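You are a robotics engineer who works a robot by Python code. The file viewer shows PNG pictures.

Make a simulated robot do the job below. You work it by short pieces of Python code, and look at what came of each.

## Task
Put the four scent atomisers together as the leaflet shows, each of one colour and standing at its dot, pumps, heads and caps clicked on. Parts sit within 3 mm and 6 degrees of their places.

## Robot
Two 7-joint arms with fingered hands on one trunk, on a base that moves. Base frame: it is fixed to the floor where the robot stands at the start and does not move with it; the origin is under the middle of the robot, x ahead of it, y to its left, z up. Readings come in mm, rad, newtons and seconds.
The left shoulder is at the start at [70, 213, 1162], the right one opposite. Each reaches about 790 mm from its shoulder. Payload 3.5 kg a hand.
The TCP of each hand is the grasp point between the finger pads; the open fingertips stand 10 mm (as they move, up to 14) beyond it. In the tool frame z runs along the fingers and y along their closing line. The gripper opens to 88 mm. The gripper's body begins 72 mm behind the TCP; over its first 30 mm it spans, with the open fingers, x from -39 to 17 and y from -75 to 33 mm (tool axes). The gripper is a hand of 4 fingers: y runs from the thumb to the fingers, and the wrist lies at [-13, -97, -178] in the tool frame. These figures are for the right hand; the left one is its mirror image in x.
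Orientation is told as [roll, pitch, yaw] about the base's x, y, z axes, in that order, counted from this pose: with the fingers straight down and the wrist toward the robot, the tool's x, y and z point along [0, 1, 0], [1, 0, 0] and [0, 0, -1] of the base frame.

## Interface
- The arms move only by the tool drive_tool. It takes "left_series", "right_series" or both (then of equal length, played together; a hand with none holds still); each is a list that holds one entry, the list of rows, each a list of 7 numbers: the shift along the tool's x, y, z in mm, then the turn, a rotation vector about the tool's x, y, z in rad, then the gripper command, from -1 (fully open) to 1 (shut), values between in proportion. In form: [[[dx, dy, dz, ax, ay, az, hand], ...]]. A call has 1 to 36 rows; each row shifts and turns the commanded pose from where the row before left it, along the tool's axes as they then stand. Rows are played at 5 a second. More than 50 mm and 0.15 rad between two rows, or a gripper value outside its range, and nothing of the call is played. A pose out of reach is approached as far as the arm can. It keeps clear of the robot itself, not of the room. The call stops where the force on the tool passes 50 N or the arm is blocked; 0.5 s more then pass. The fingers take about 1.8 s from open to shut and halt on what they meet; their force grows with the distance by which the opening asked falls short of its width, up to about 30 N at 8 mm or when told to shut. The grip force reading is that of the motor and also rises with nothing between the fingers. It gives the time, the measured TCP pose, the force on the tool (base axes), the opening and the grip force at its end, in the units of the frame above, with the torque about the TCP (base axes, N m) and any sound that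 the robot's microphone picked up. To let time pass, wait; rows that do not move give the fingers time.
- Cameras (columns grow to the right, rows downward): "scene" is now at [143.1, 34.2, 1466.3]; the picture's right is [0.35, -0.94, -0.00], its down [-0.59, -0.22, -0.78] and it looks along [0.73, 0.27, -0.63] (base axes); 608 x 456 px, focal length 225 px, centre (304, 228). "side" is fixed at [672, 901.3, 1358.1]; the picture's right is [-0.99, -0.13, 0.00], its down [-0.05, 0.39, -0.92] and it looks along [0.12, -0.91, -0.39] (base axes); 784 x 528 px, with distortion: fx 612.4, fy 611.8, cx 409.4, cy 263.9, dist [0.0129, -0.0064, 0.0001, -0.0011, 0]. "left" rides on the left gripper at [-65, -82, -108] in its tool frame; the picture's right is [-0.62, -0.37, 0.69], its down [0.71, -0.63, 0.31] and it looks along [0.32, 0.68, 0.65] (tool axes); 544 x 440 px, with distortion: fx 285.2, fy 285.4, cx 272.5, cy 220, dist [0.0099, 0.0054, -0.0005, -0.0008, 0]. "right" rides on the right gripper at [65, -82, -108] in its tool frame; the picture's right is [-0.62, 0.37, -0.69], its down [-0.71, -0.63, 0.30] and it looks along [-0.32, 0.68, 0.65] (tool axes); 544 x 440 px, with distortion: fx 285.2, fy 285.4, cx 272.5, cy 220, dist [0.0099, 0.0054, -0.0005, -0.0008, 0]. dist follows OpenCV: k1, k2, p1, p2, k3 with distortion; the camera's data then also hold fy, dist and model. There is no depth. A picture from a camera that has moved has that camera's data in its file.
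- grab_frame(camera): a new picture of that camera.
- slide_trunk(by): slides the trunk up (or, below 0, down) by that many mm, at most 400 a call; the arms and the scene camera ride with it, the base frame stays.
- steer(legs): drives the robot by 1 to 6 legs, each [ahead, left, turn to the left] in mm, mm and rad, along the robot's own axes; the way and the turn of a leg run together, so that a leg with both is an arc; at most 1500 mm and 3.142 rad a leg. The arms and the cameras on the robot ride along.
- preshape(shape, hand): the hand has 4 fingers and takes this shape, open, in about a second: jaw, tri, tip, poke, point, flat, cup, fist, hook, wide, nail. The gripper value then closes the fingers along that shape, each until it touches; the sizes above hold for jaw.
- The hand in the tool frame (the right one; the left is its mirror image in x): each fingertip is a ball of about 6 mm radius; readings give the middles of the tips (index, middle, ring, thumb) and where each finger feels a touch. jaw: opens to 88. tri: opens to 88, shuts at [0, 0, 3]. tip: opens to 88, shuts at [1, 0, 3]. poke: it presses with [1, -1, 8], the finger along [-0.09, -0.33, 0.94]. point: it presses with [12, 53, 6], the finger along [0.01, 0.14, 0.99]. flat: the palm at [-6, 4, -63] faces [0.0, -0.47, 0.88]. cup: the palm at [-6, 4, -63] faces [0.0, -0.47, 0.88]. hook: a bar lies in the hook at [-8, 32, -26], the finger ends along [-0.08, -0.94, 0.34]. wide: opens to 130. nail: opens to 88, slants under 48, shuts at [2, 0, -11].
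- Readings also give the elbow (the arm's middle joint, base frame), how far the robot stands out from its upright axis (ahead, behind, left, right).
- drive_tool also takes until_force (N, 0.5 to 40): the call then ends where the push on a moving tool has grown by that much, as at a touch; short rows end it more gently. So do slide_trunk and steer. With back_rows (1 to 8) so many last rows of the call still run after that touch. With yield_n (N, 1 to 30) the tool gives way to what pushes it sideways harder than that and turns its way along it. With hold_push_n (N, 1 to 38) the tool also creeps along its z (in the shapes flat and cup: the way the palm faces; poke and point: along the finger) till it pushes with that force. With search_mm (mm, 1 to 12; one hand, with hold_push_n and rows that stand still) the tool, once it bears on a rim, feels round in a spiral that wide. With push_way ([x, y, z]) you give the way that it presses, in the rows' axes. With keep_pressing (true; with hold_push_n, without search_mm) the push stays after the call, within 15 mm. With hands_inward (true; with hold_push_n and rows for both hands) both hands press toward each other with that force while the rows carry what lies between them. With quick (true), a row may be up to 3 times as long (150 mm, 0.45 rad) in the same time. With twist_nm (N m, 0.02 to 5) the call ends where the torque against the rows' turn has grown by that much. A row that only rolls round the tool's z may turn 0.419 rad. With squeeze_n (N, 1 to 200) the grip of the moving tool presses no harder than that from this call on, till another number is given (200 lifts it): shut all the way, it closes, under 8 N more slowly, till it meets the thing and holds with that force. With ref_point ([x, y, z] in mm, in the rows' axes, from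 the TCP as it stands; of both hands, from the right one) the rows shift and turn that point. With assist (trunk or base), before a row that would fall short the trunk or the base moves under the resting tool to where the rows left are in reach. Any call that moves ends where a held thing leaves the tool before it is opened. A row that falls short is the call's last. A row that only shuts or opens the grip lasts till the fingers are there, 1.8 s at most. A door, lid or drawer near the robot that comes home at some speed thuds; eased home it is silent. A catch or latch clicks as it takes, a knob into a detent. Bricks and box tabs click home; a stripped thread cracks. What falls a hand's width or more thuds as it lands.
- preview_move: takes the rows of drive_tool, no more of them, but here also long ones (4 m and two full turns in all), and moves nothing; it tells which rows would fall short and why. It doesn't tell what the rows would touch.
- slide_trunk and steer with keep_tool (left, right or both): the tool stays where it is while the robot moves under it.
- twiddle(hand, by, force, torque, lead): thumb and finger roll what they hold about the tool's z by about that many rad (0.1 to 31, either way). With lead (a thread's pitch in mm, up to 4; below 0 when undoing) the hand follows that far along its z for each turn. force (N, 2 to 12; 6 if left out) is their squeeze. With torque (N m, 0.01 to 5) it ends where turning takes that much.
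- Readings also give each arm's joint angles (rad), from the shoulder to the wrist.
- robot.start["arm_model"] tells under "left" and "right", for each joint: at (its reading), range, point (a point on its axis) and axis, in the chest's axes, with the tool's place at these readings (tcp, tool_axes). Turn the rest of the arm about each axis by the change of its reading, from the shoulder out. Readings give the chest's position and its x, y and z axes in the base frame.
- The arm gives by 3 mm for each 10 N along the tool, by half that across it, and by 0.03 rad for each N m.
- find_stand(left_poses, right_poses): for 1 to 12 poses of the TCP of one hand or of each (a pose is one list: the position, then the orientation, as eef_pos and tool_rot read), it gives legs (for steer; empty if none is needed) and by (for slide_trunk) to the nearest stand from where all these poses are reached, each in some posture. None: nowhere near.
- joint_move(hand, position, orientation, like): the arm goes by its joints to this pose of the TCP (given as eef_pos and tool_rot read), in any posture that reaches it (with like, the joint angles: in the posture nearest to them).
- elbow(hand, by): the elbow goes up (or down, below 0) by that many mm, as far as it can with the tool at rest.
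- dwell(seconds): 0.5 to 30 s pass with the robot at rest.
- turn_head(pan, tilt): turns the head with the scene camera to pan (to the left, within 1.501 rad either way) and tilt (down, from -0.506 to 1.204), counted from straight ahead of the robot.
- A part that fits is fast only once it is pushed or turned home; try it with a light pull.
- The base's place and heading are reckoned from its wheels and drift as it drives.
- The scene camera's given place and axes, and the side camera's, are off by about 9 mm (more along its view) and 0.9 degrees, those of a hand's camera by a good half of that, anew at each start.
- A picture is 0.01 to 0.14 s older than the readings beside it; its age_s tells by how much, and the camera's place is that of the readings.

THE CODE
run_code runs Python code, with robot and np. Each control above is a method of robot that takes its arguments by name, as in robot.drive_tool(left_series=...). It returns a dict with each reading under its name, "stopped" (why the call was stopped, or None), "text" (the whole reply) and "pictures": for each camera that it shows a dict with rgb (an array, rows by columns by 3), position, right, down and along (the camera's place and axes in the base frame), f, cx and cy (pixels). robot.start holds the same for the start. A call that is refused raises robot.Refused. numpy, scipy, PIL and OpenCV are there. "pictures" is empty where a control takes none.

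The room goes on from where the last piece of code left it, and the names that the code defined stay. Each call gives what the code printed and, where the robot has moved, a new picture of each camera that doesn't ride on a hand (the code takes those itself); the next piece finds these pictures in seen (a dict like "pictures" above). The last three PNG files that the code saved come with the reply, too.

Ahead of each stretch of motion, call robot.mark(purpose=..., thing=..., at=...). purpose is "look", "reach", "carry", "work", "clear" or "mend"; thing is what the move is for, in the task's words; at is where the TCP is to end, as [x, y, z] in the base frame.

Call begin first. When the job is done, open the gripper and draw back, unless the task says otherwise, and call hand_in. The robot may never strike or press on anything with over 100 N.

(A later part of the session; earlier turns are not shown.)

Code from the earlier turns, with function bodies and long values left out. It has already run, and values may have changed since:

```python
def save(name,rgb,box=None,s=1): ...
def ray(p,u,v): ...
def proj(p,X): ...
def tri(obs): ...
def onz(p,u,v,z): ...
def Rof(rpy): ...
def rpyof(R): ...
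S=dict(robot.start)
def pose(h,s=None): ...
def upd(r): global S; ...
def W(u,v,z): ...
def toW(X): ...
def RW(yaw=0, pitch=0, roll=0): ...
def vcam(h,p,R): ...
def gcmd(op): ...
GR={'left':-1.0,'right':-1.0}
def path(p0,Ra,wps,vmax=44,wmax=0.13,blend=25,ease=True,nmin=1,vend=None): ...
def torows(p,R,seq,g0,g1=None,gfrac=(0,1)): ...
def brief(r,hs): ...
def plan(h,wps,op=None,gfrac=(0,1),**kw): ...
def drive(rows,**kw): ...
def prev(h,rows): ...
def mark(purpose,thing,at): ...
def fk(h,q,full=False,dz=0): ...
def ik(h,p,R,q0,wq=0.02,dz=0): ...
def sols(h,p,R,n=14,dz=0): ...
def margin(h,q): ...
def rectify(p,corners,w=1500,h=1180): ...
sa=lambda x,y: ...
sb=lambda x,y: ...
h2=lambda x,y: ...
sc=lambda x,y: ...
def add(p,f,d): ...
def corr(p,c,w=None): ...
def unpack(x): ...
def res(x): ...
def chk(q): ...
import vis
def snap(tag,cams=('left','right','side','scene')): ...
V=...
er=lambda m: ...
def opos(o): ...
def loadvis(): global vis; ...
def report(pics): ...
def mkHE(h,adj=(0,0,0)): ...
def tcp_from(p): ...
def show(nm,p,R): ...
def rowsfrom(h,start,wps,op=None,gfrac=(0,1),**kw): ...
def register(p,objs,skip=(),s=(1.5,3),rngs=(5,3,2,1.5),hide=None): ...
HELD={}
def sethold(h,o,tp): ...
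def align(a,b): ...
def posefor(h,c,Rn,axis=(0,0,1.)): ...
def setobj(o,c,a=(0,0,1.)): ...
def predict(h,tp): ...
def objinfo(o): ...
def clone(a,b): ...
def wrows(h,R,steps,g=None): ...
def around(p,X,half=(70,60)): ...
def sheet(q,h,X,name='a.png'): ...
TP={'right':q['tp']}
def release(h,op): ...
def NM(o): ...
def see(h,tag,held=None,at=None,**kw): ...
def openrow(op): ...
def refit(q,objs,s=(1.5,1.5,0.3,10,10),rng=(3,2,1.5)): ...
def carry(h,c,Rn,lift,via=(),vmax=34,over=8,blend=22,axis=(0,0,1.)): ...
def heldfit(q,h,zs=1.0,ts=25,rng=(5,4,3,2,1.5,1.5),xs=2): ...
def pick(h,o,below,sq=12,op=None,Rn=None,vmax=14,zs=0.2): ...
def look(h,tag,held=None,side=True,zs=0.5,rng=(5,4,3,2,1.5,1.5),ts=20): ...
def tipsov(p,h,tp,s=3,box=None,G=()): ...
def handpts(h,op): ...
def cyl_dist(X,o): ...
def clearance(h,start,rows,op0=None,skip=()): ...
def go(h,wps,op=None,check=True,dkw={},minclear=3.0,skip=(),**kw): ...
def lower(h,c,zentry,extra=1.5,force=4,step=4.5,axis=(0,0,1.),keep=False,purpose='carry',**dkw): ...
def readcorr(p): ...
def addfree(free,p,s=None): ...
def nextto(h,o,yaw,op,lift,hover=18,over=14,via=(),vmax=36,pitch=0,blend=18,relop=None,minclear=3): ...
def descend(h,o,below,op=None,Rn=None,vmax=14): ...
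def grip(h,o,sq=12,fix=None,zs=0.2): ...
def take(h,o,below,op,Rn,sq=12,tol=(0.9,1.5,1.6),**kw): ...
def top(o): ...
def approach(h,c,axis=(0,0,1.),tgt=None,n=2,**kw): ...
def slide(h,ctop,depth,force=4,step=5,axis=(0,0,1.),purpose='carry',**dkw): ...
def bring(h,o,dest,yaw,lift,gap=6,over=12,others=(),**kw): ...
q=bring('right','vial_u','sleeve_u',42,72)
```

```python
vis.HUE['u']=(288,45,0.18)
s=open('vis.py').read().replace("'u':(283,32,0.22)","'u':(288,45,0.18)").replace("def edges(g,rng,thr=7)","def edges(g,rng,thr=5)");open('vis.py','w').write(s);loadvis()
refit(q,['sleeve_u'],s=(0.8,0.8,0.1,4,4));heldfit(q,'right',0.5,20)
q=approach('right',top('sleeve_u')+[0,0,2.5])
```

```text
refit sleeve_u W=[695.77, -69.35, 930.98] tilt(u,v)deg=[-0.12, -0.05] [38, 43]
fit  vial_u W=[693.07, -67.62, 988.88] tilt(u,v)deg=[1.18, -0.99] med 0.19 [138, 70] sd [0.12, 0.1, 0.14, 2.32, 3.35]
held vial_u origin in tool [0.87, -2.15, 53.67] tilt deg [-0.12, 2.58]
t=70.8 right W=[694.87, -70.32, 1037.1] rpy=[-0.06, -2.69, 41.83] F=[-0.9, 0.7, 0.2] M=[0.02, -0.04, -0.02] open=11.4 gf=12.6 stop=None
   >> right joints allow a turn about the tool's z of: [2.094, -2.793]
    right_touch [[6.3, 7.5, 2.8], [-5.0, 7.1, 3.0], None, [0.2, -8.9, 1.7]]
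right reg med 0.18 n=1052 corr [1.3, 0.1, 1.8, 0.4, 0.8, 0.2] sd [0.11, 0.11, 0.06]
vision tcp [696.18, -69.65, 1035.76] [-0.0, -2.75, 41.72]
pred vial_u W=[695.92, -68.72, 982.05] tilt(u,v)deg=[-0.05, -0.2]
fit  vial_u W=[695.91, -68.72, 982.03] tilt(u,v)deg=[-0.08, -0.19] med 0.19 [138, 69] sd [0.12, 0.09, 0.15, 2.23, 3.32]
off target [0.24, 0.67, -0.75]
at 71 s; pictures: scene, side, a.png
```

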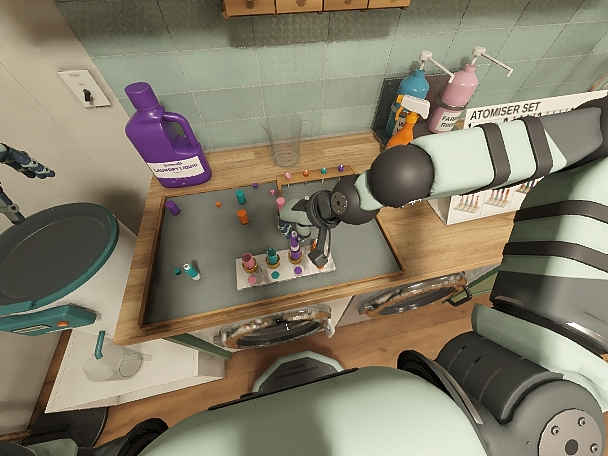

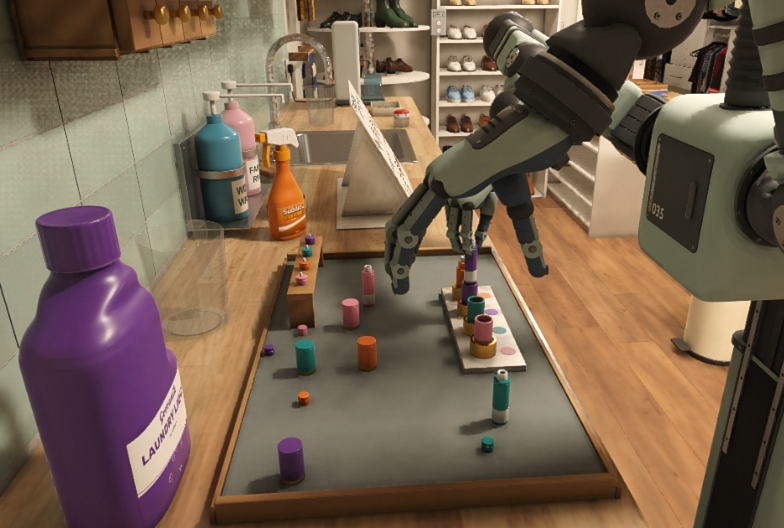

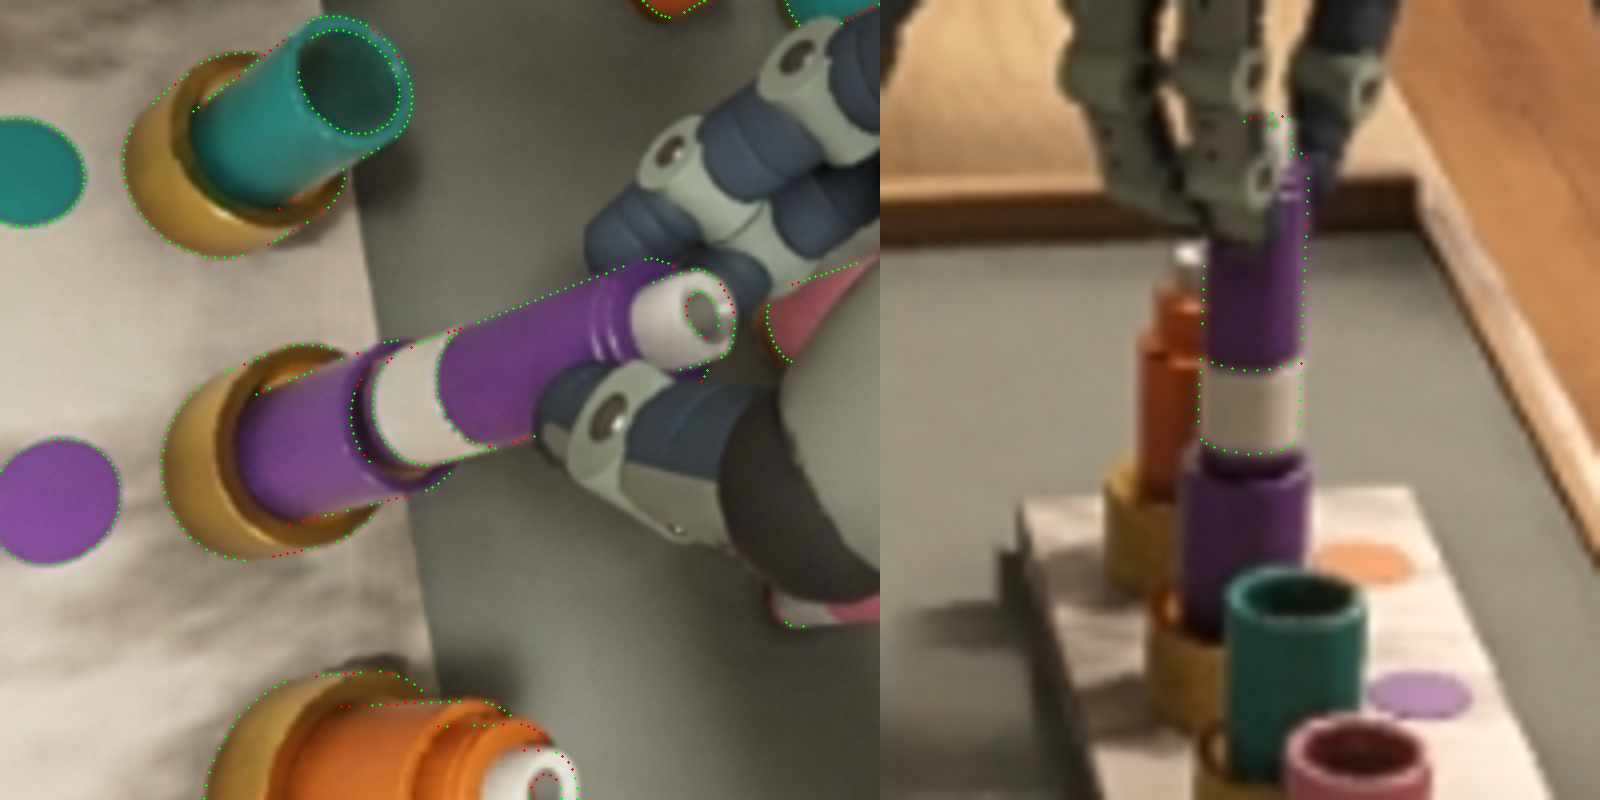

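```python
def vial_in(h,c):
    slide(h,top('sleeve_'+c),46)
    q=see(h,'in_sleeve_'+c,'vial_'+c,zs=1,at=top('sleeve_'+c))
    d=opos('vial_'+c)[2]-V['zplate'];print('foot over plate',d);assert d<11
    release(h,34);HELD[h]=None
    q=see(h,'rel_vial_'+c);setobj('vial_'+c,opos('sleeve_'+c)+[0,0,4]);refit(q,['vial_'+c,'sleeve_'+c],s=(0.6,0.6,1,5,5));sheet(q,h,top('sleeve_'+c));return q
q=vial_in('right','u')
q=nextto('right','vial_p',30,36,28,hover=14,over=14,vmax=42)
refit(q,['vial_p'],s=(1,1,0.1,3,3));sheet(q,'right',top('vial_p')-[0,0,20],'b.png')
```

```text
held vial_u origin in tool [0.87, -2.16, 53.7] tilt deg [-0.09, 2.56]
t=73.7 right W=[698.21, -70.05, 990.0] rpy=[-0.29, -2.46, 41.71] F=[-0.6, 0.1, 3.4] M=[-0.01, -0.01, 0.02] open=11.7 gf=11.8 stop=None
   >> right joints allow a turn about the tool's z of: [4.014, -2.793]
    right_touch [[5.7, 7.1, 3.6], [-4.7, 7.0, 5.0], None, [-0.5, -8.7, 2.3]]
right reg med 0.21 n=1086 corr [-0.1, -0.5, 0.1, 2.1, -0.6, 0.4] sd [0.09, 0.09, 0.05]
vision tcp [698.1, -70.62, 989.72] [-0.24, -2.44, 41.73]
pred vial_u W=[697.76, -70.05, 935.98] tilt(u,v)deg=[-0.0, 0.19]
fit  vial_u W=[697.99, -69.52, 936.14] tilt(u,v)deg=[-0.25, -0.45] med 0.21 [59, 22] sd [0.83, 0.63, 0.22, 10.58, 14.09]
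foot over plate 5.126869099937267
t=75.3 right W=[696.81, -71.27, 988.4] rpy=[-0.34, -2.23, 41.77] F=[0.4, -0.2, 0.4] M=[-0.03, 0.0, 0.0] open=35.1 gf=0.0 stop=None
   >> right joints allow a turn about the tool's z of: [4.014, -2.793]
right reg med 0.21 n=1118 corr [0.9, -0.1, 1.4, 0.6, -0.1, 2.9] sd [0.09, 0.09, 0.05]
vision tcp [698.0, -71.26, 988.04] [-0.21, -2.32, 41.73]
refit vial_u W=[695.87, -69.04, 934.49] tilt(u,v)deg=[-0.04, 0.03] [69, 27]
refit sleeve_u W=[696.49, -68.92, 930.98] tilt(u,v)deg=[-0.03, -0.02] [47, 13]
clear [(7.4, 'sleeve_u', 1), (7.5, 'vial_u', 1), (14.9, 'vial_p', 7), (21.1, 'vial_o', 3)]
t=77.1 right W=[842.29, -132.1, 997.1] rpy=[0.06, -0.11, 30.25] F=[0.0, -0.5, 0.2] M=[0.01, -0.01, 0.04] open=36.1 gf=0.2 stop=None
   >> right joints allow a turn about the tool's z of: [1.92, -3.665]
right reg med 0.21 n=487 corr [0.8, 2.3, -1.1, -0.6, -0.3, 2.6] sd [0.18, 0.14, 0.09]
vision tcp [841.8, -131.02, 998.03] [0.03, -0.1, 30.26]
target     [842.64, -131.3, 998.79] [0.0, 0.0, 30.0]
refit vial_p W=[842.75, -131.09, 920.93] tilt(u,v)deg=[-0.09, -0.03] [136, 78]
at 77 s; pictures: scene, side, a.png, b.png
```

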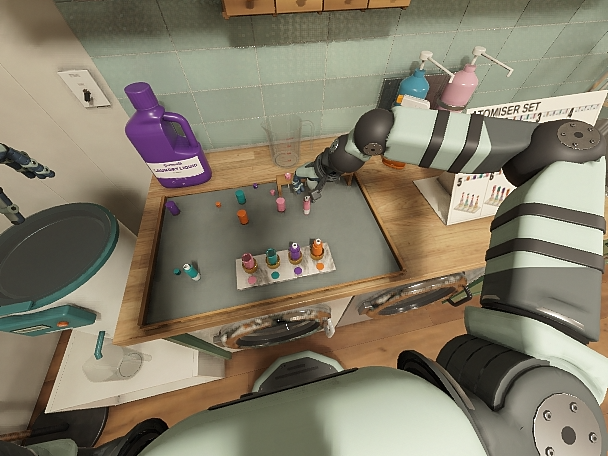

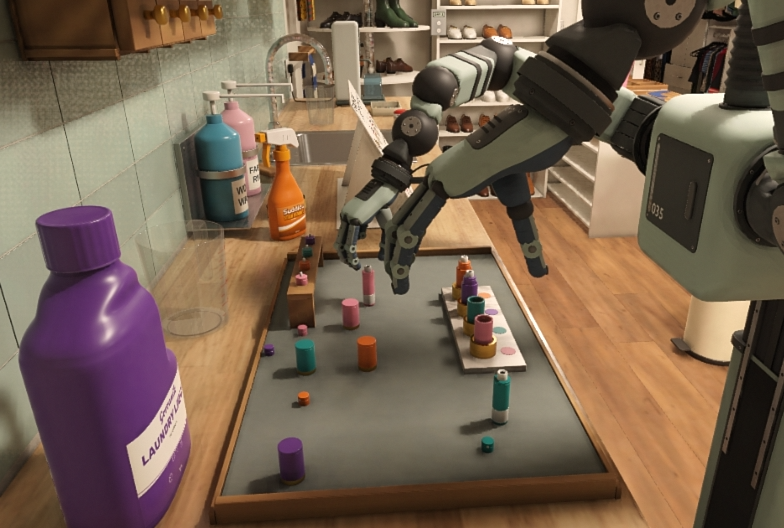

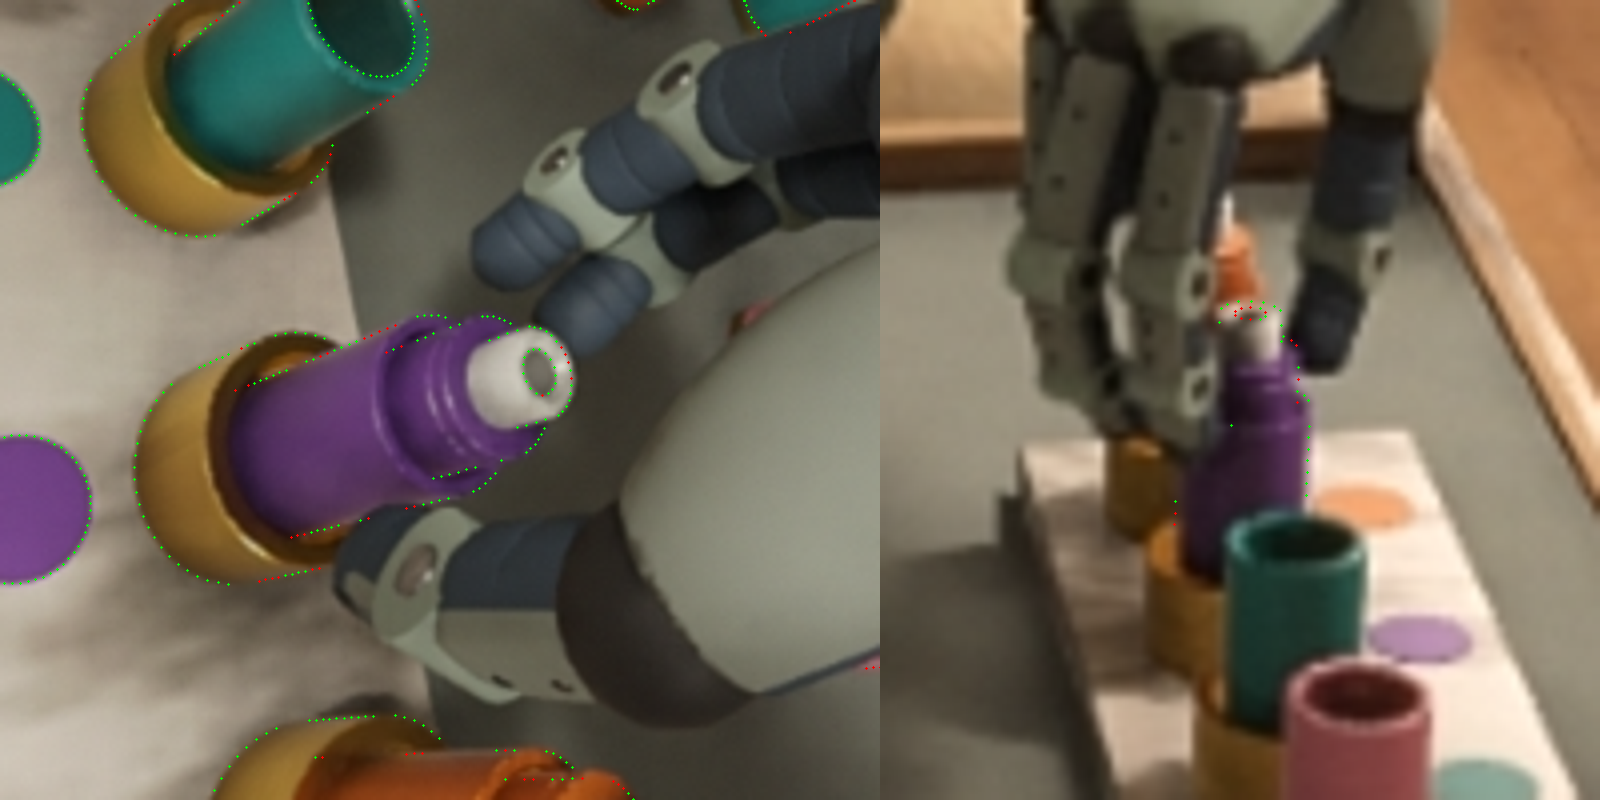

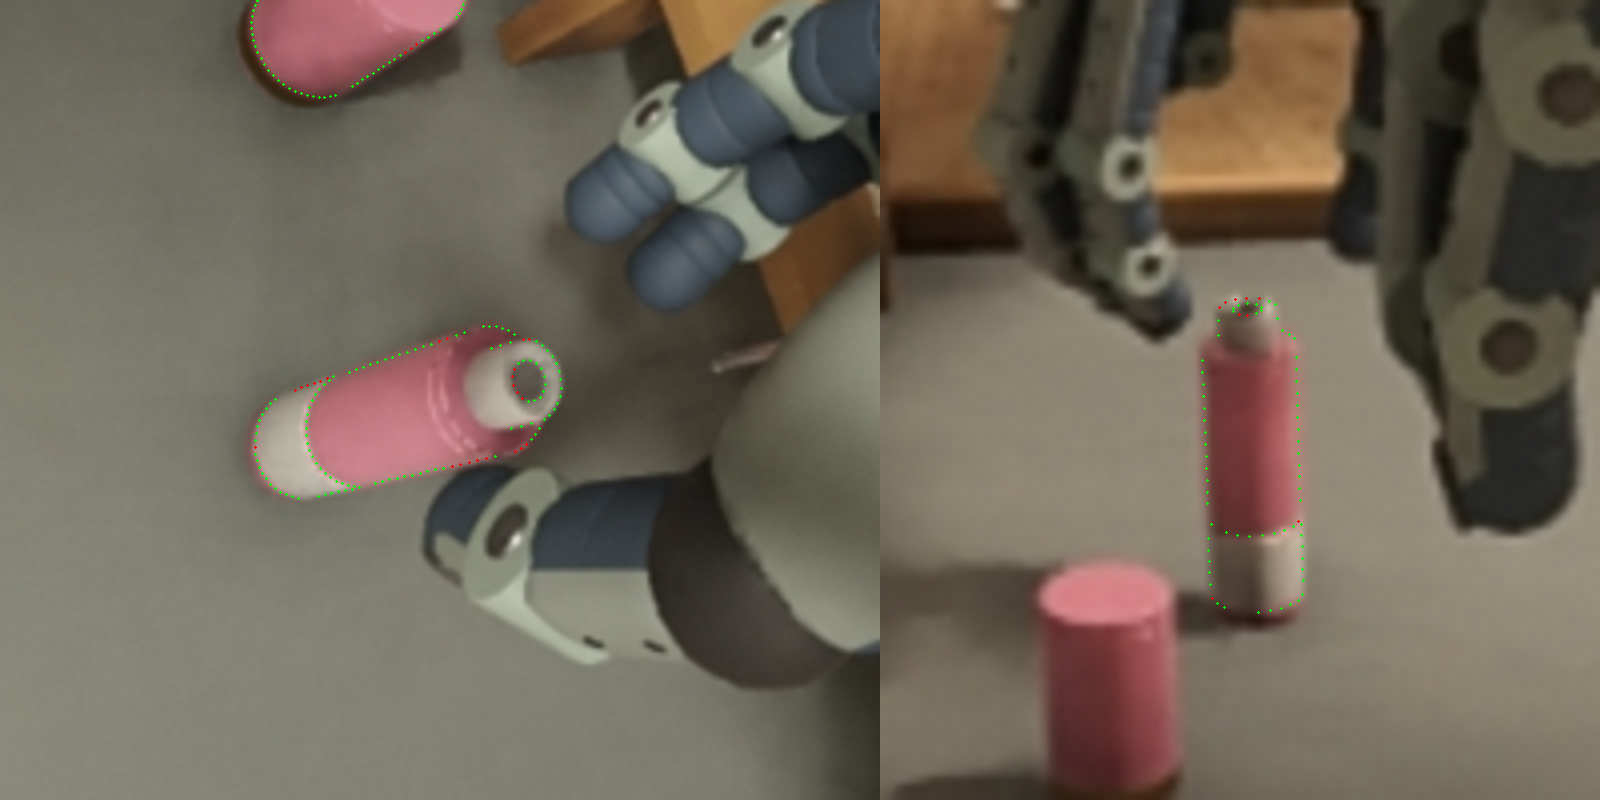

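```python
q=take('right','vial_p',10.5,30,RW(30),sq=9)
assert 6<S['right_opening']<18
q=bring('right','vial_p','sleeve_p',35,72)
q=approach('right',top('sleeve_p')+[0,0,2.5])
```

```text
t=78.1 right W=[843.32, -131.61, 976.0] rpy=[0.11, 0.0, 29.79] F=[-0.3, -0.2, 0.6] M=[0.01, 0.0, 0.01] open=28.4 gf=0.0 stop=None
   >> right joints allow a turn about the tool's z of: [1.92, -3.491]
right reg med 0.21 n=486 corr [-0.2, -1.3, 0.9, 0.1, 1.0, 1.0] sd [0.15, 0.12, 0.09]
vision tcp [842.95, -132.13, 975.05] [0.06, -0.06, 29.75]
left to go (tool) [0.72, -0.04, 0.77]
t=79.6 right W=[842.65, -133.2, 977.6] rpy=[0.11, -0.11, 29.79] F=[0.1, 0.0, 1.3] M=[-0.01, -0.03, -0.02] open=8.7 gf=6.2 stop=None
   >> right joints allow a turn about the tool's z of: [1.92, -3.491]
    right_touch [[6.6, 9.0, 3.5], [-4.8, 7.4, 3.8], None, [0.7, -7.9, 3.2]]
right reg med 0.21 n=348 corr [0.0, -1.2, 0.8, 0.7, 0.4, 0.6] sd [0.23, 0.18, 0.11]
vision tcp [843.0, -132.16, 975.79] [0.08, -0.09, 29.8]
moved [-0.84, -2.41, 0.24] vial_p W=[841.91, -133.5, 921.17] tilt(u,v)deg=[1.34, 3.65] [[7.7, 12.7, 3.7], [-7.3, 10.9, 4.1], [-21.8, -6.6, -49.3], [1.1, -12.2, 3.2]]
held vial_p origin in tool [-0.69, -1.7, 54.62] tilt deg [2.57, 3.06]
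clear [(6.0, 'sleeve_p', 10), (22.8, 'sleeve_t', 8), (36.0, 'ring_p', 10), (46.8, 'ring_t', 10)]
t=82.5 right W=[695.9, 41.9, 1040.2] rpy=[2.52, -2.75, 35.18] F=[-1.1, -0.4, 0.5] M=[0.0, 0.01, -0.02] open=8.8 gf=6.6 stop=None
   >> right joints allow a turn about the tool's z of: [1.047, -2.618]
    right_touch [[5.4, 8.1, 2.9], [-6.3, 6.6, 4.4], None, [0.6, -8.0, 3.2]]
target     [696.83, 40.74, 1040.91] [2.58, -3.07, 34.93]
right reg med 0.18 n=598 corr [0.8, -0.0, 0.9, 0.9, -0.5, 0.1] sd [0.14, 0.17, 0.08]
vision tcp [696.11, 41.7, 1039.76] [2.56, -2.89, 35.23]
pred vial_p W=[695.97, 43.73, 985.15] tilt(u,v)deg=[0.13, 0.12]
fit  vial_p W=[695.96, 46.83, 985.33] tilt(u,v)deg=[0.33, -3.71] med 0.25 [129, 79] sd [0.14, 0.11, 0.13, 2.89, 4.04]
off target [-0.86, 3.95, -0.98]
refit sleeve_p W=[696.81, 42.64, 930.99] tilt(u,v)deg=[-0.09, 0.07] [27, 31]
fit  vial_p W=[695.96, 46.82, 985.33] tilt(u,v)deg=[0.33, -3.72] med 0.25 [129, 79] sd [0.14, 0.11, 0.13, 2.89, 4.04]
off [-0.77, 4.12, 5.04]
held vial_p origin in tool [1.85, 0.09, 54.64] tilt deg [-0.67, 1.01]
t=83.4 right W=[696.93, 41.47, 1039.2] rpy=[-0.97, -1.03, 35.29] F=[0.0, 0.3, 0.0] M=[0.0, -0.01, -0.02] open=8.8 gf=6.5 stop=None
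   >> right joints allow a turn about the tool's z of: [0.873, -2.618]
    right_touch [[5.0, 8.1, 3.0], [-6.7, 7.1, 4.2], None, [-0.2, -7.6, 2.9]]
right reg med 0.17 n=608 corr [1.4, -0.0, 0.8, 0.9, -0.2, 0.9] sd [0.13, 0.16, 0.07]
vision tcp [697.92, 40.79, 1038.31] [-0.84, -1.07, 35.21]
pred vial_p W=[698.23, 42.29, 983.66] tilt(u,v)deg=[-0.15, 0.1]
fit  vial_p W=[698.1, 42.52, 983.76] tilt(u,v)deg=[-0.17, -0.21] med 0.28 [120, 74] sd [0.15, 0.11, 0.15, 2.77, 4.13]
off target [1.38, -0.17, 0.98]
at 83 s; pictures: scene, side, b.png, a.png
```

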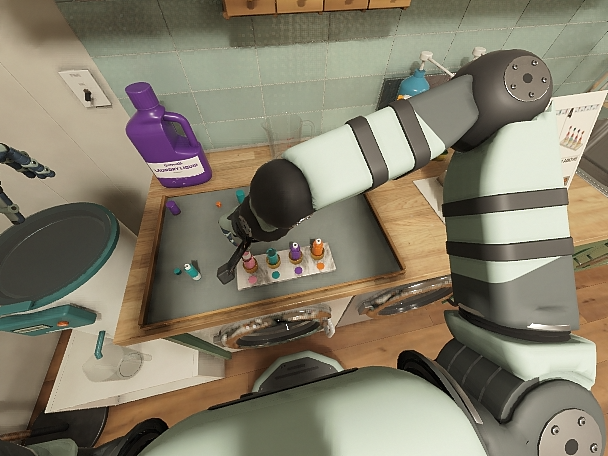

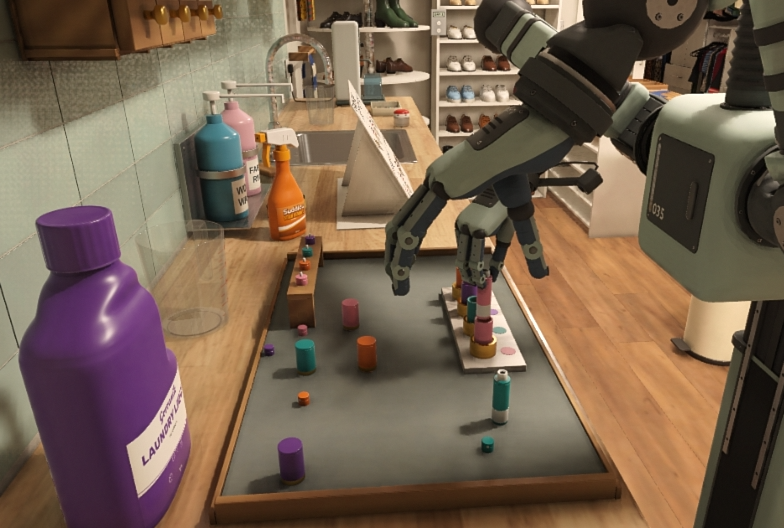

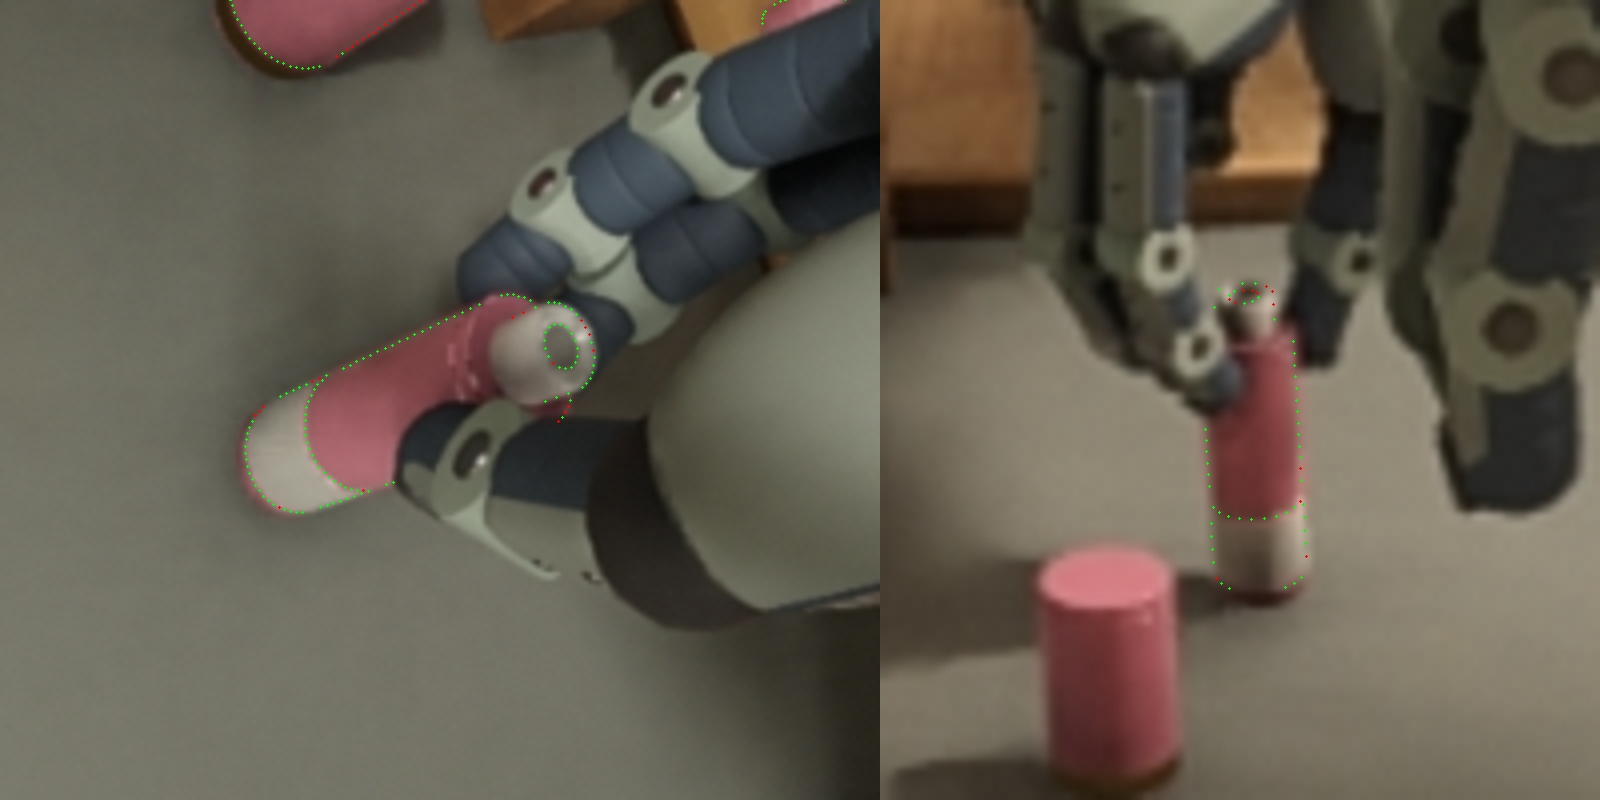

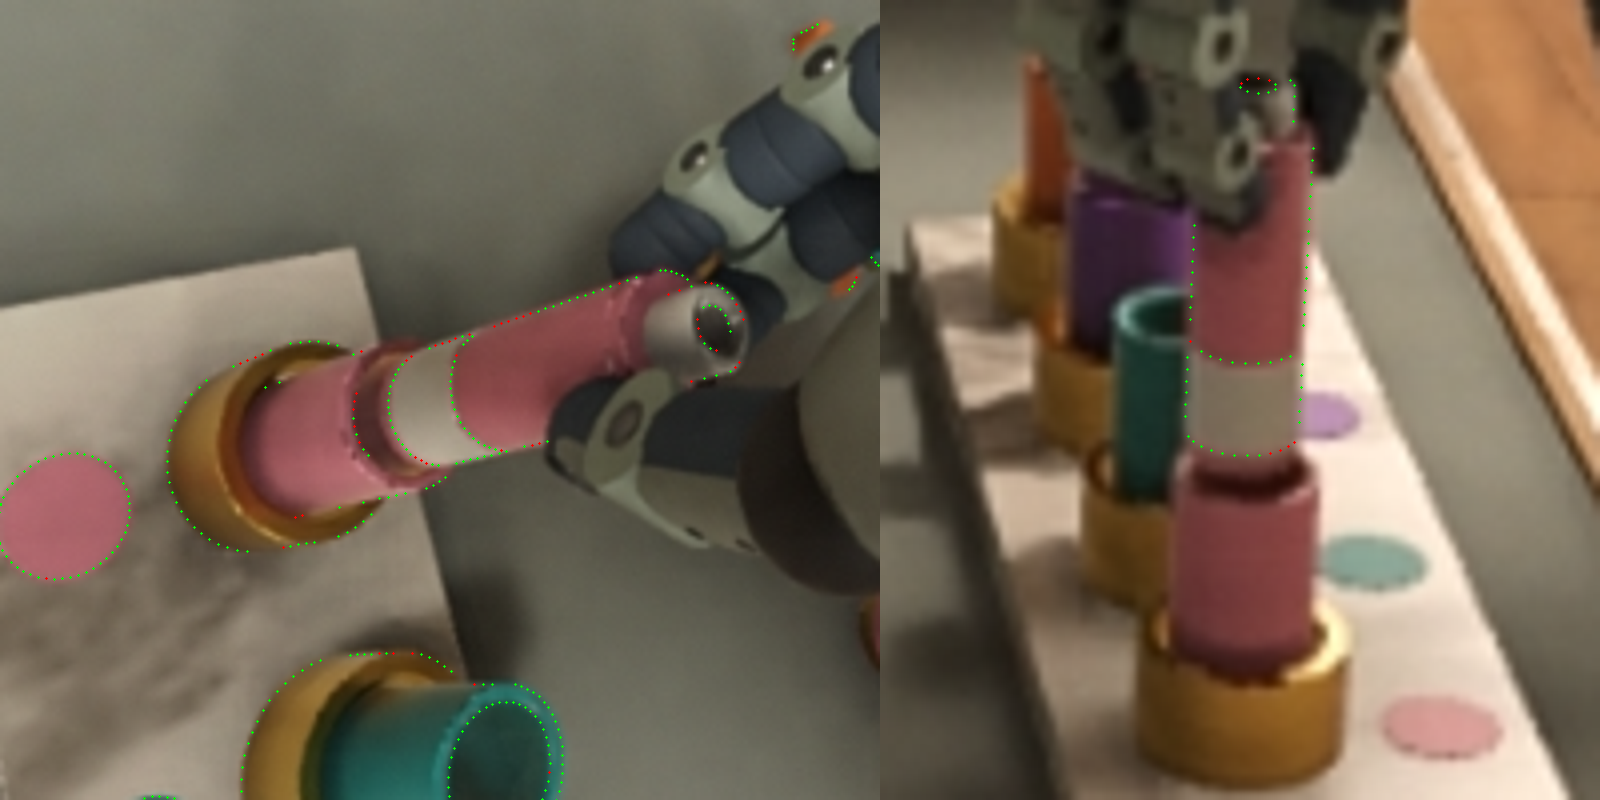

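```python
def slide(h,ctop,depth,force=4,step=5,axis=(0,0,1.),purpose='carry',**dkw):
    o=HELD[h]['o'];sethold(h,o,TP[h]);ax=np.array(axis,float);gap=float((opos(o)-ctop)@ax)
    t1,Rt=posefor(h,np.array(ctop)+ax*max(gap-0.7,0.8),TP[h][1],ax);t0,_=posefor(h,np.array(ctop),TP[h][1],ax);t2,_=posefor(h,np.array(ctop)-ax*depth,TP[h][1],ax);mark(purpose,NM(o),t2)
    n=max(1,int(np.ceil((depth-2)/step)))
    seq=[(t1,Rt),(t0+ax*0.3,Rt),(t0-ax*2,Rt)]+[(t0-ax*2+(t2-t0+ax*2)*(i+1)/n,Rt) for i in range(n)]
    r=drive({h:torows(*TP[h],seq,GR[h])},until_force=force,**dkw);TP[h]=(t2,Rt);return r
q=vial_in('right','p')
q=nextto('right','vial_t',50,36,28,hover=14,over=16,vmax=42)
refit(q,['vial_t'],s=(1,1,0.1,3,3));sheet(q,'right',top('vial_t')-[0,0,20],'b.png')
```

```text
held vial_p origin in tool [2.11, 0.12, 54.54] tilt deg [-0.92, 0.81]
t=86.5 right W=[695.85, 39.86, 991.7] rpy=[-0.92, -1.09, 35.18] F=[0.1, 0.2, 0.9] M=[0.0, -0.06, -0.01] open=8.1 gf=7.8 stop=stopped in row 12 (right hand): the force on the tool changed by as much as was asked; the commanded pose now lies on the row's line, as far along as the tool got
   >> right joints allow a turn about the tool's z of: [0.873, -2.618] | stopped in row 12 (right hand): the force on the tool changed by as much as was asked; the commanded pose now lies on the row's line, as far along as the tool got
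    right_touch [[4.8, 9.5, 3.2], [-6.4, 8.2, 4.9], None, [0.0, -7.8, 3.4]]
right reg med 0.19 n=634 corr [-0.1, -0.7, 0.3, 2.3, -0.1, 0.4] sd [0.11, 0.13, 0.06]
vision tcp [697.14, 40.99, 990.8] [-0.84, -1.14, 35.25]
pred vial_p W=[697.37, 42.76, 936.26] tilt(u,v)deg=[-0.23, -0.25]
fit  vial_p W=[697.46, 43.49, 936.58] tilt(u,v)deg=[-0.45, -0.67] med 0.21 [48, 25] sd [0.88, 0.65, 0.22, 10.97, 14.84]
foot over plate 5.563813146943062
t=88.1 right W=[695.76, 39.89, 991.3] rpy=[-0.92, -0.97, 35.18] F=[0.2, 0.1, 0.8] M=[-0.01, -0.02, 0.01] open=34.5 gf=0.0 stop=None
   >> right joints allow a turn about the tool's z of: [0.873, -2.618]
right reg med 0.20 n=661 corr [-0.1, -0.8, 0.3, 1.9, -0.2, 0.4] sd [0.12, 0.12, 0.06]
vision tcp [696.89, 41.07, 990.53] [-0.82, -1.08, 35.23]
refit vial_p W=[696.87, 42.56, 934.43] tilt(u,v)deg=[-0.02, 0.04] [58, 25]
refit sleeve_p W=[697.03, 42.71, 930.49] tilt(u,v)deg=[-0.06, 0.05] [27, 15]
clear [(7.5, 'vial_p', 1), (9.1, 'sleeve_p', 1), (14.9, 'vial_t', 7), (28.0, 'sleeve_t', 1)]
t=89.9 right W=[701.5, 174.32, 999.9] rpy=[0.06, 0.34, 49.96] F=[-0.2, -0.8, 0.5] M=[-0.01, 0.01, 0.03] open=36.0 gf=0.0 stop=None
   >> right joints allow a turn about the tool's z of: [0.349, -1.571]
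right reg med 0.13 n=299 corr [1.7, -0.1, 0.5, -0.4, 0.3, 1.1] sd [0.2, 0.16, 0.23]
vision tcp [702.22, 174.26, 999.53] [0.03, 0.41, 50.04]
target     [702.21, 174.56, 998.79] [0.0, 0.0, 50.0]
refit vial_t W=[702.28, 174.63, 920.93] tilt(u,v)deg=[-0.08, -0.1] [124, 73]
at 90 s; pictures: scene, side, a.png, b.png
```

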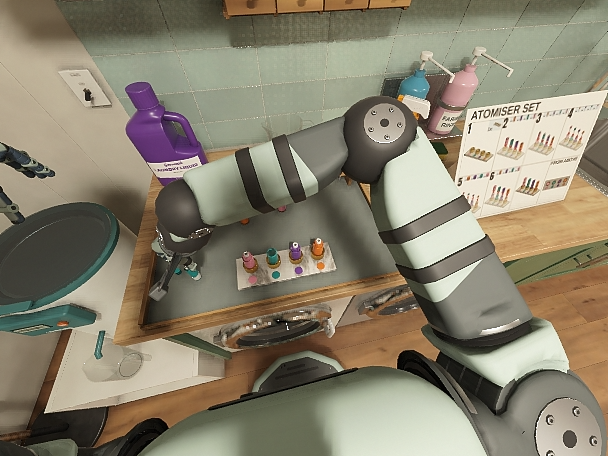

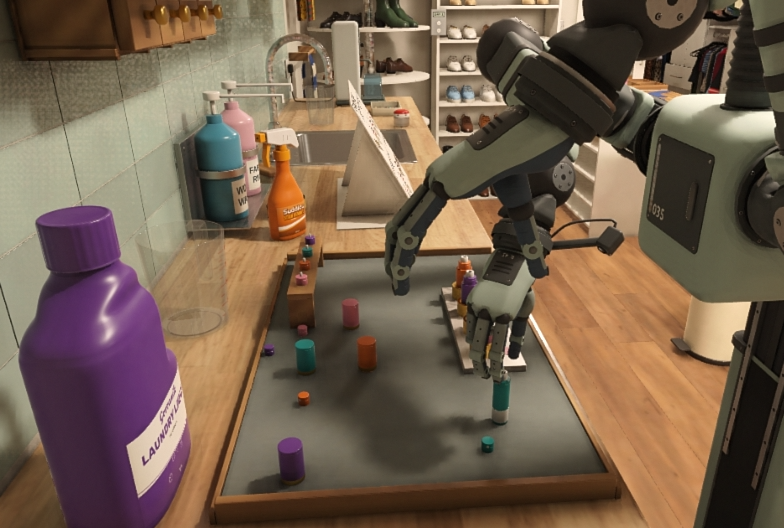

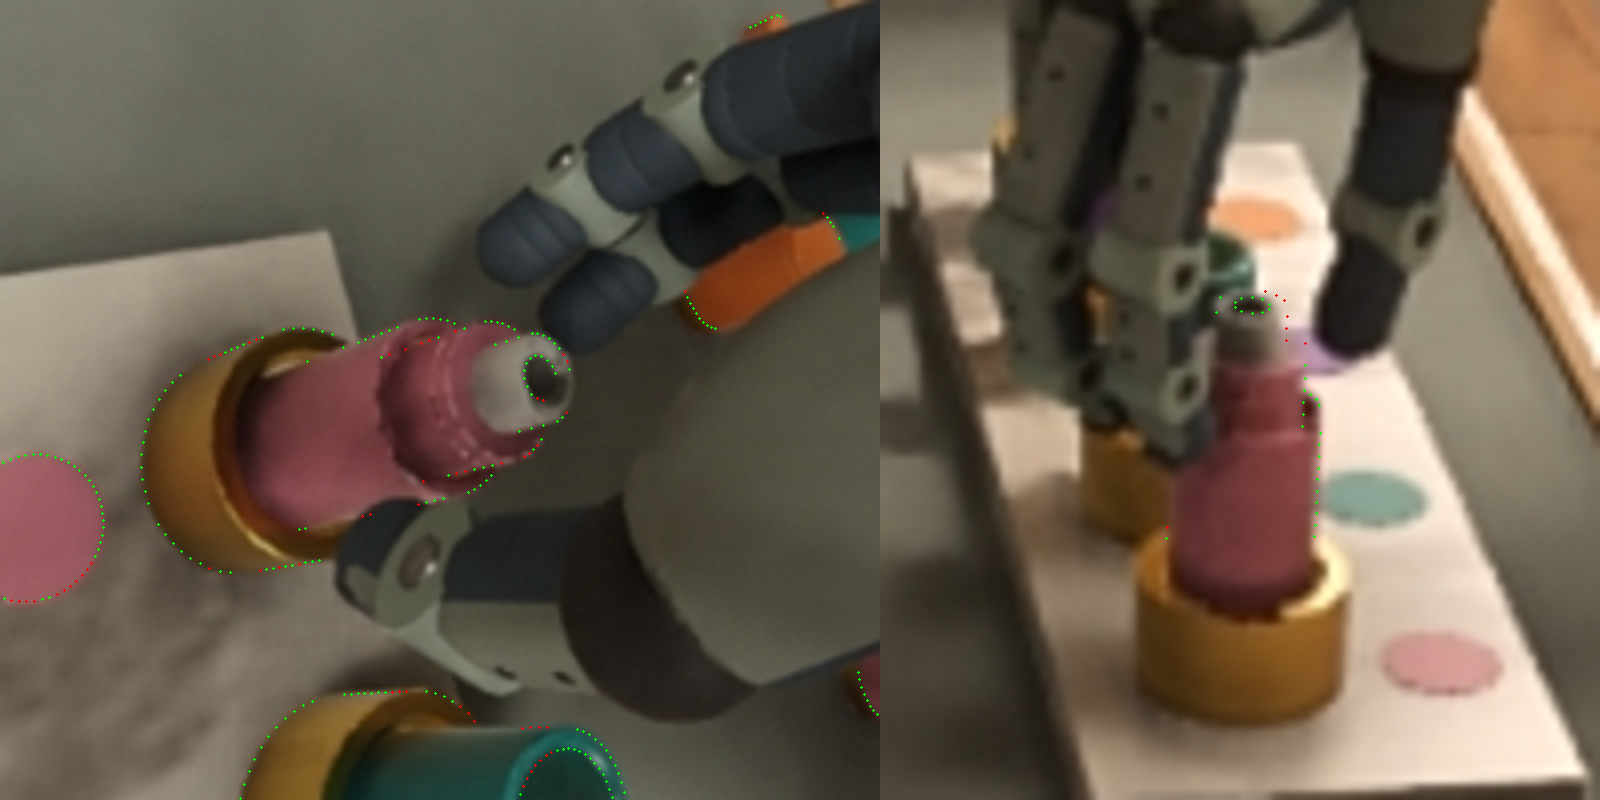

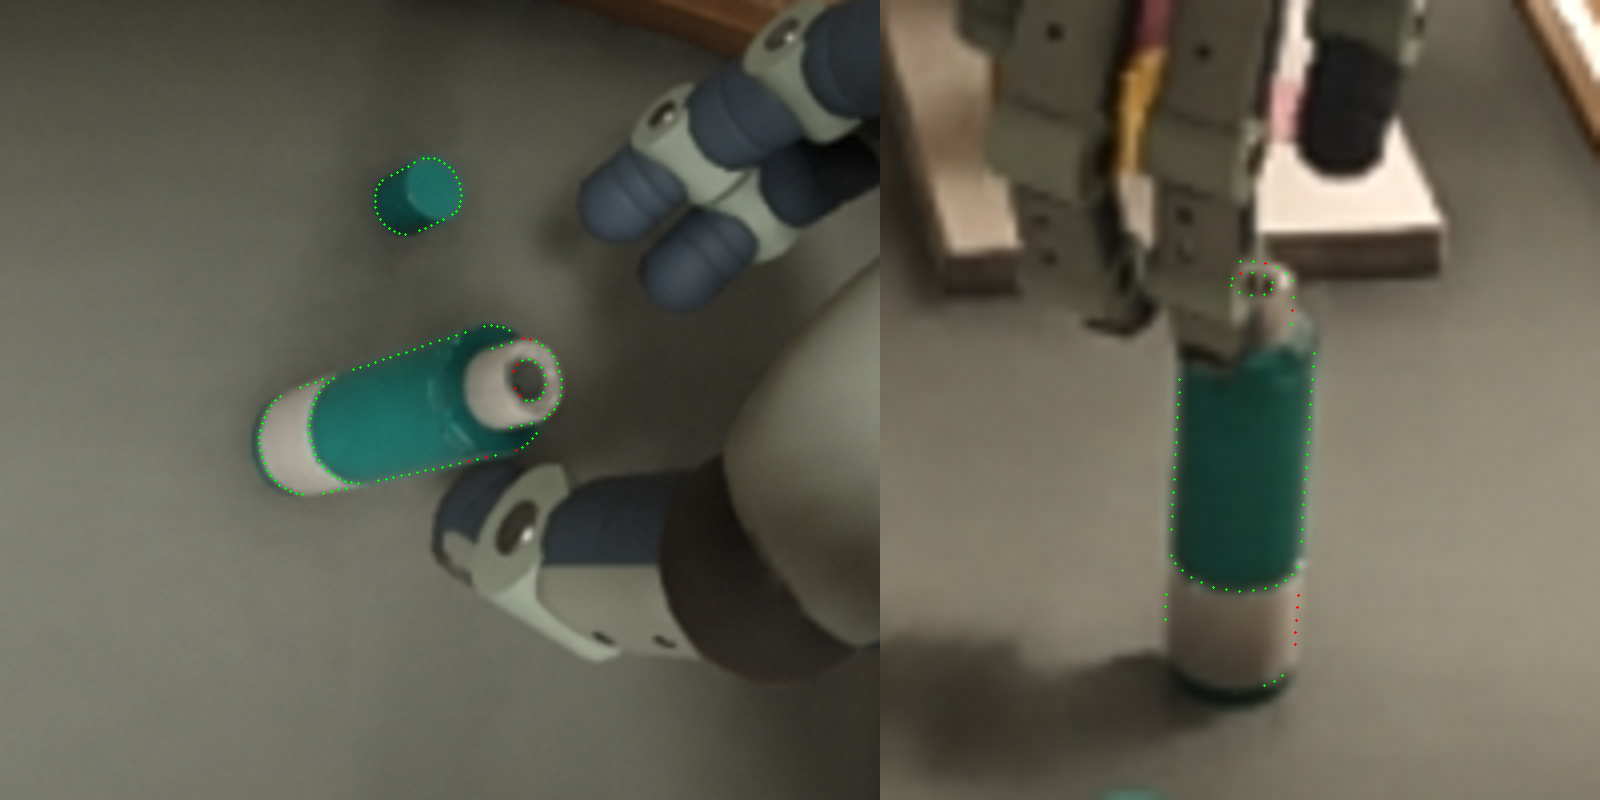

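```python
setobj('sleeve_p',np.r_[opos('sleeve_p')[:2],V['zplate']])
q=take('right','vial_t',10.5,30,RW(50),sq=12)
assert 6<S['right_opening']<18
def nominal(h,xy,tilt):
    H=HELD[h];H['c'][:2]=0.5*H['c'][:2]+0.5*np.array(xy);a=H['a'].copy();a[:2]=0.3*a[:2]+0.7*np.radians(tilt);H['a']=a/np.linalg.norm(a)
nominal('right',(0.4,-1.1),(0.5,1.8))
q=bring('right','vial_t','sleeve_t',38,74,via=[(W(738,42,TP['right'][0][2]+78),RW(42))],over=12)
q=approach('right',top('sleeve_t')+[0,0,2.5])
```

```text
t=90.8 right W=[701.01, 174.43, 975.3] rpy=[-0.06, -0.11, 50.08] F=[1.0, -1.1, 0.2] M=[0.0, 0.0, 0.02] open=29.2 gf=0.0 stop=None
   >> right joints allow a turn about the tool's z of: [0.349, -1.571]
right reg med 0.12 n=315 corr [1.4, 0.6, 1.6, 1.6, -1.3, 2.6] sd [0.16, 0.13, 0.21]
vision tcp [702.01, 174.7, 974.37] [0.05, -0.13, 50.07]
left to go (tool) [-0.55, -0.3, 0.09]
t=92.3 right W=[701.24, 174.07, 975.4] rpy=[-0.17, -0.11, 50.08] F=[0.4, 0.7, -0.4] M=[0.01, 0.0, 0.04] open=12.5 gf=8.1 stop=None
   >> right joints allow a turn about the tool's z of: [0.349, -1.571]
    right_touch [[3.4, 6.5, 3.0], [-4.7, 7.2, 2.2], None, [-0.7, -8.2, 2.4]]
right reg med 0.11 n=182 corr [0.9, 0.4, 1.4, 0.5, 0.7, 1.0] sd [0.28, 0.27, 0.33]
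vision tcp [702.03, 174.52, 974.58] [-0.11, -0.12, 50.04]
moved [0.28, -1.6, 0.01] vial_t W=[702.55, 173.03, 920.94] tilt(u,v)deg=[0.24, 0.92] [[8.3, 8.0, 2.5], [-8.3, 11.5, 3.3], [-20.3, -6.0, -49.8], [-0.1, -13.3, 1.6]]
held vial_t origin in tool [-1.26, -0.93, 53.63] tilt deg [0.29, 0.98]
clear [(6.0, 'sleeve_t', 10), (16.4, 'vial_p', 7), (21.7, 'sleeve_p', 7), (35.8, 'sleeve_u', 10)]
t=95.0 right W=[694.42, -15.07, 1040.2] rpy=[0.4, -1.6, 38.1] F=[-0.1, 0.2, -0.4] M=[0.02, 0.01, 0.01] open=10.6 gf=12.7 stop=None
   >> right joints allow a turn about the tool's z of: [1.396, -2.793]
    right_touch [[4.7, 6.3, 2.9], [-4.7, 7.7, 3.2], None, [0.8, -9.6, 2.1]]
target     [696.35, -13.28, 1039.97] [0.44, -1.55, 37.99]
right reg med 0.17 n=676 corr [1.8, 0.3, 1.6, 0.3, 1.7, 2.1] sd [0.14, 0.13, 0.08]
vision tcp [695.6, -14.08, 1038.67] [0.51, -1.62, 38.08]
pred vial_t W=[695.96, -13.73, 985.03] tilt(u,v)deg=[-0.0, -0.1]
fit  vial_t W=[696.16, -14.66, 985.08] tilt(u,v)deg=[0.26, 0.15] med 0.16 [118, 71] sd [0.12, 0.11, 0.14, 2.47, 3.31]
off target [-0.55, -1.64, -1.24]
refit sleeve_t W=[696.39, -12.69, 931.01] tilt(u,v)deg=[-0.11, -0.03] [29, 20]
fit  vial_t W=[696.16, -14.66, 985.08] tilt(u,v)deg=[0.26, 0.15] med 0.15 [118, 71] sd [0.12, 0.11, 0.14, 2.47, 3.31]
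off [-0.13, -1.93, 4.78]
held vial_t origin in tool [-1.28, -1.43, 53.56] tilt deg [0.47, 1.91]
t=95.5 right W=[695.11, -13.38, 1037.7] rpy=[0.4, -1.55, 38.1] F=[-0.2, -0.3, 0.4] M=[-0.01, 0.03, -0.02] open=10.6 gf=12.1 stop=None
   >> right joints allow a turn about the tool's z of: [1.396, -2.793]
    right_touch [[5.9, 6.5, 3.4], [-5.2, 8.5, 3.6], None, [0.1, -8.9, 2.3]]
right reg med 0.17 n=668 corr [1.5, 0.3, 0.2, 0.1, 0.7, 0.8] sd [0.13, 0.13, 0.08]
vision tcp [695.66, -12.66, 1037.42] [0.48, -1.62, 38.11]
pred vial_t W=[696.24, -13.27, 983.83] tilt(u,v)deg=[0.23, 0.18]
fit  vial_t W=[696.17, -13.29, 983.95] tilt(u,v)deg=[0.19, 0.2] med 0.15 [116, 66] sd [0.12, 0.11, 0.14, 2.5, 3.53]
off target [-0.12, -0.57, 1.15]
at 96 s; pictures: scene, side, b.png, a.png
```

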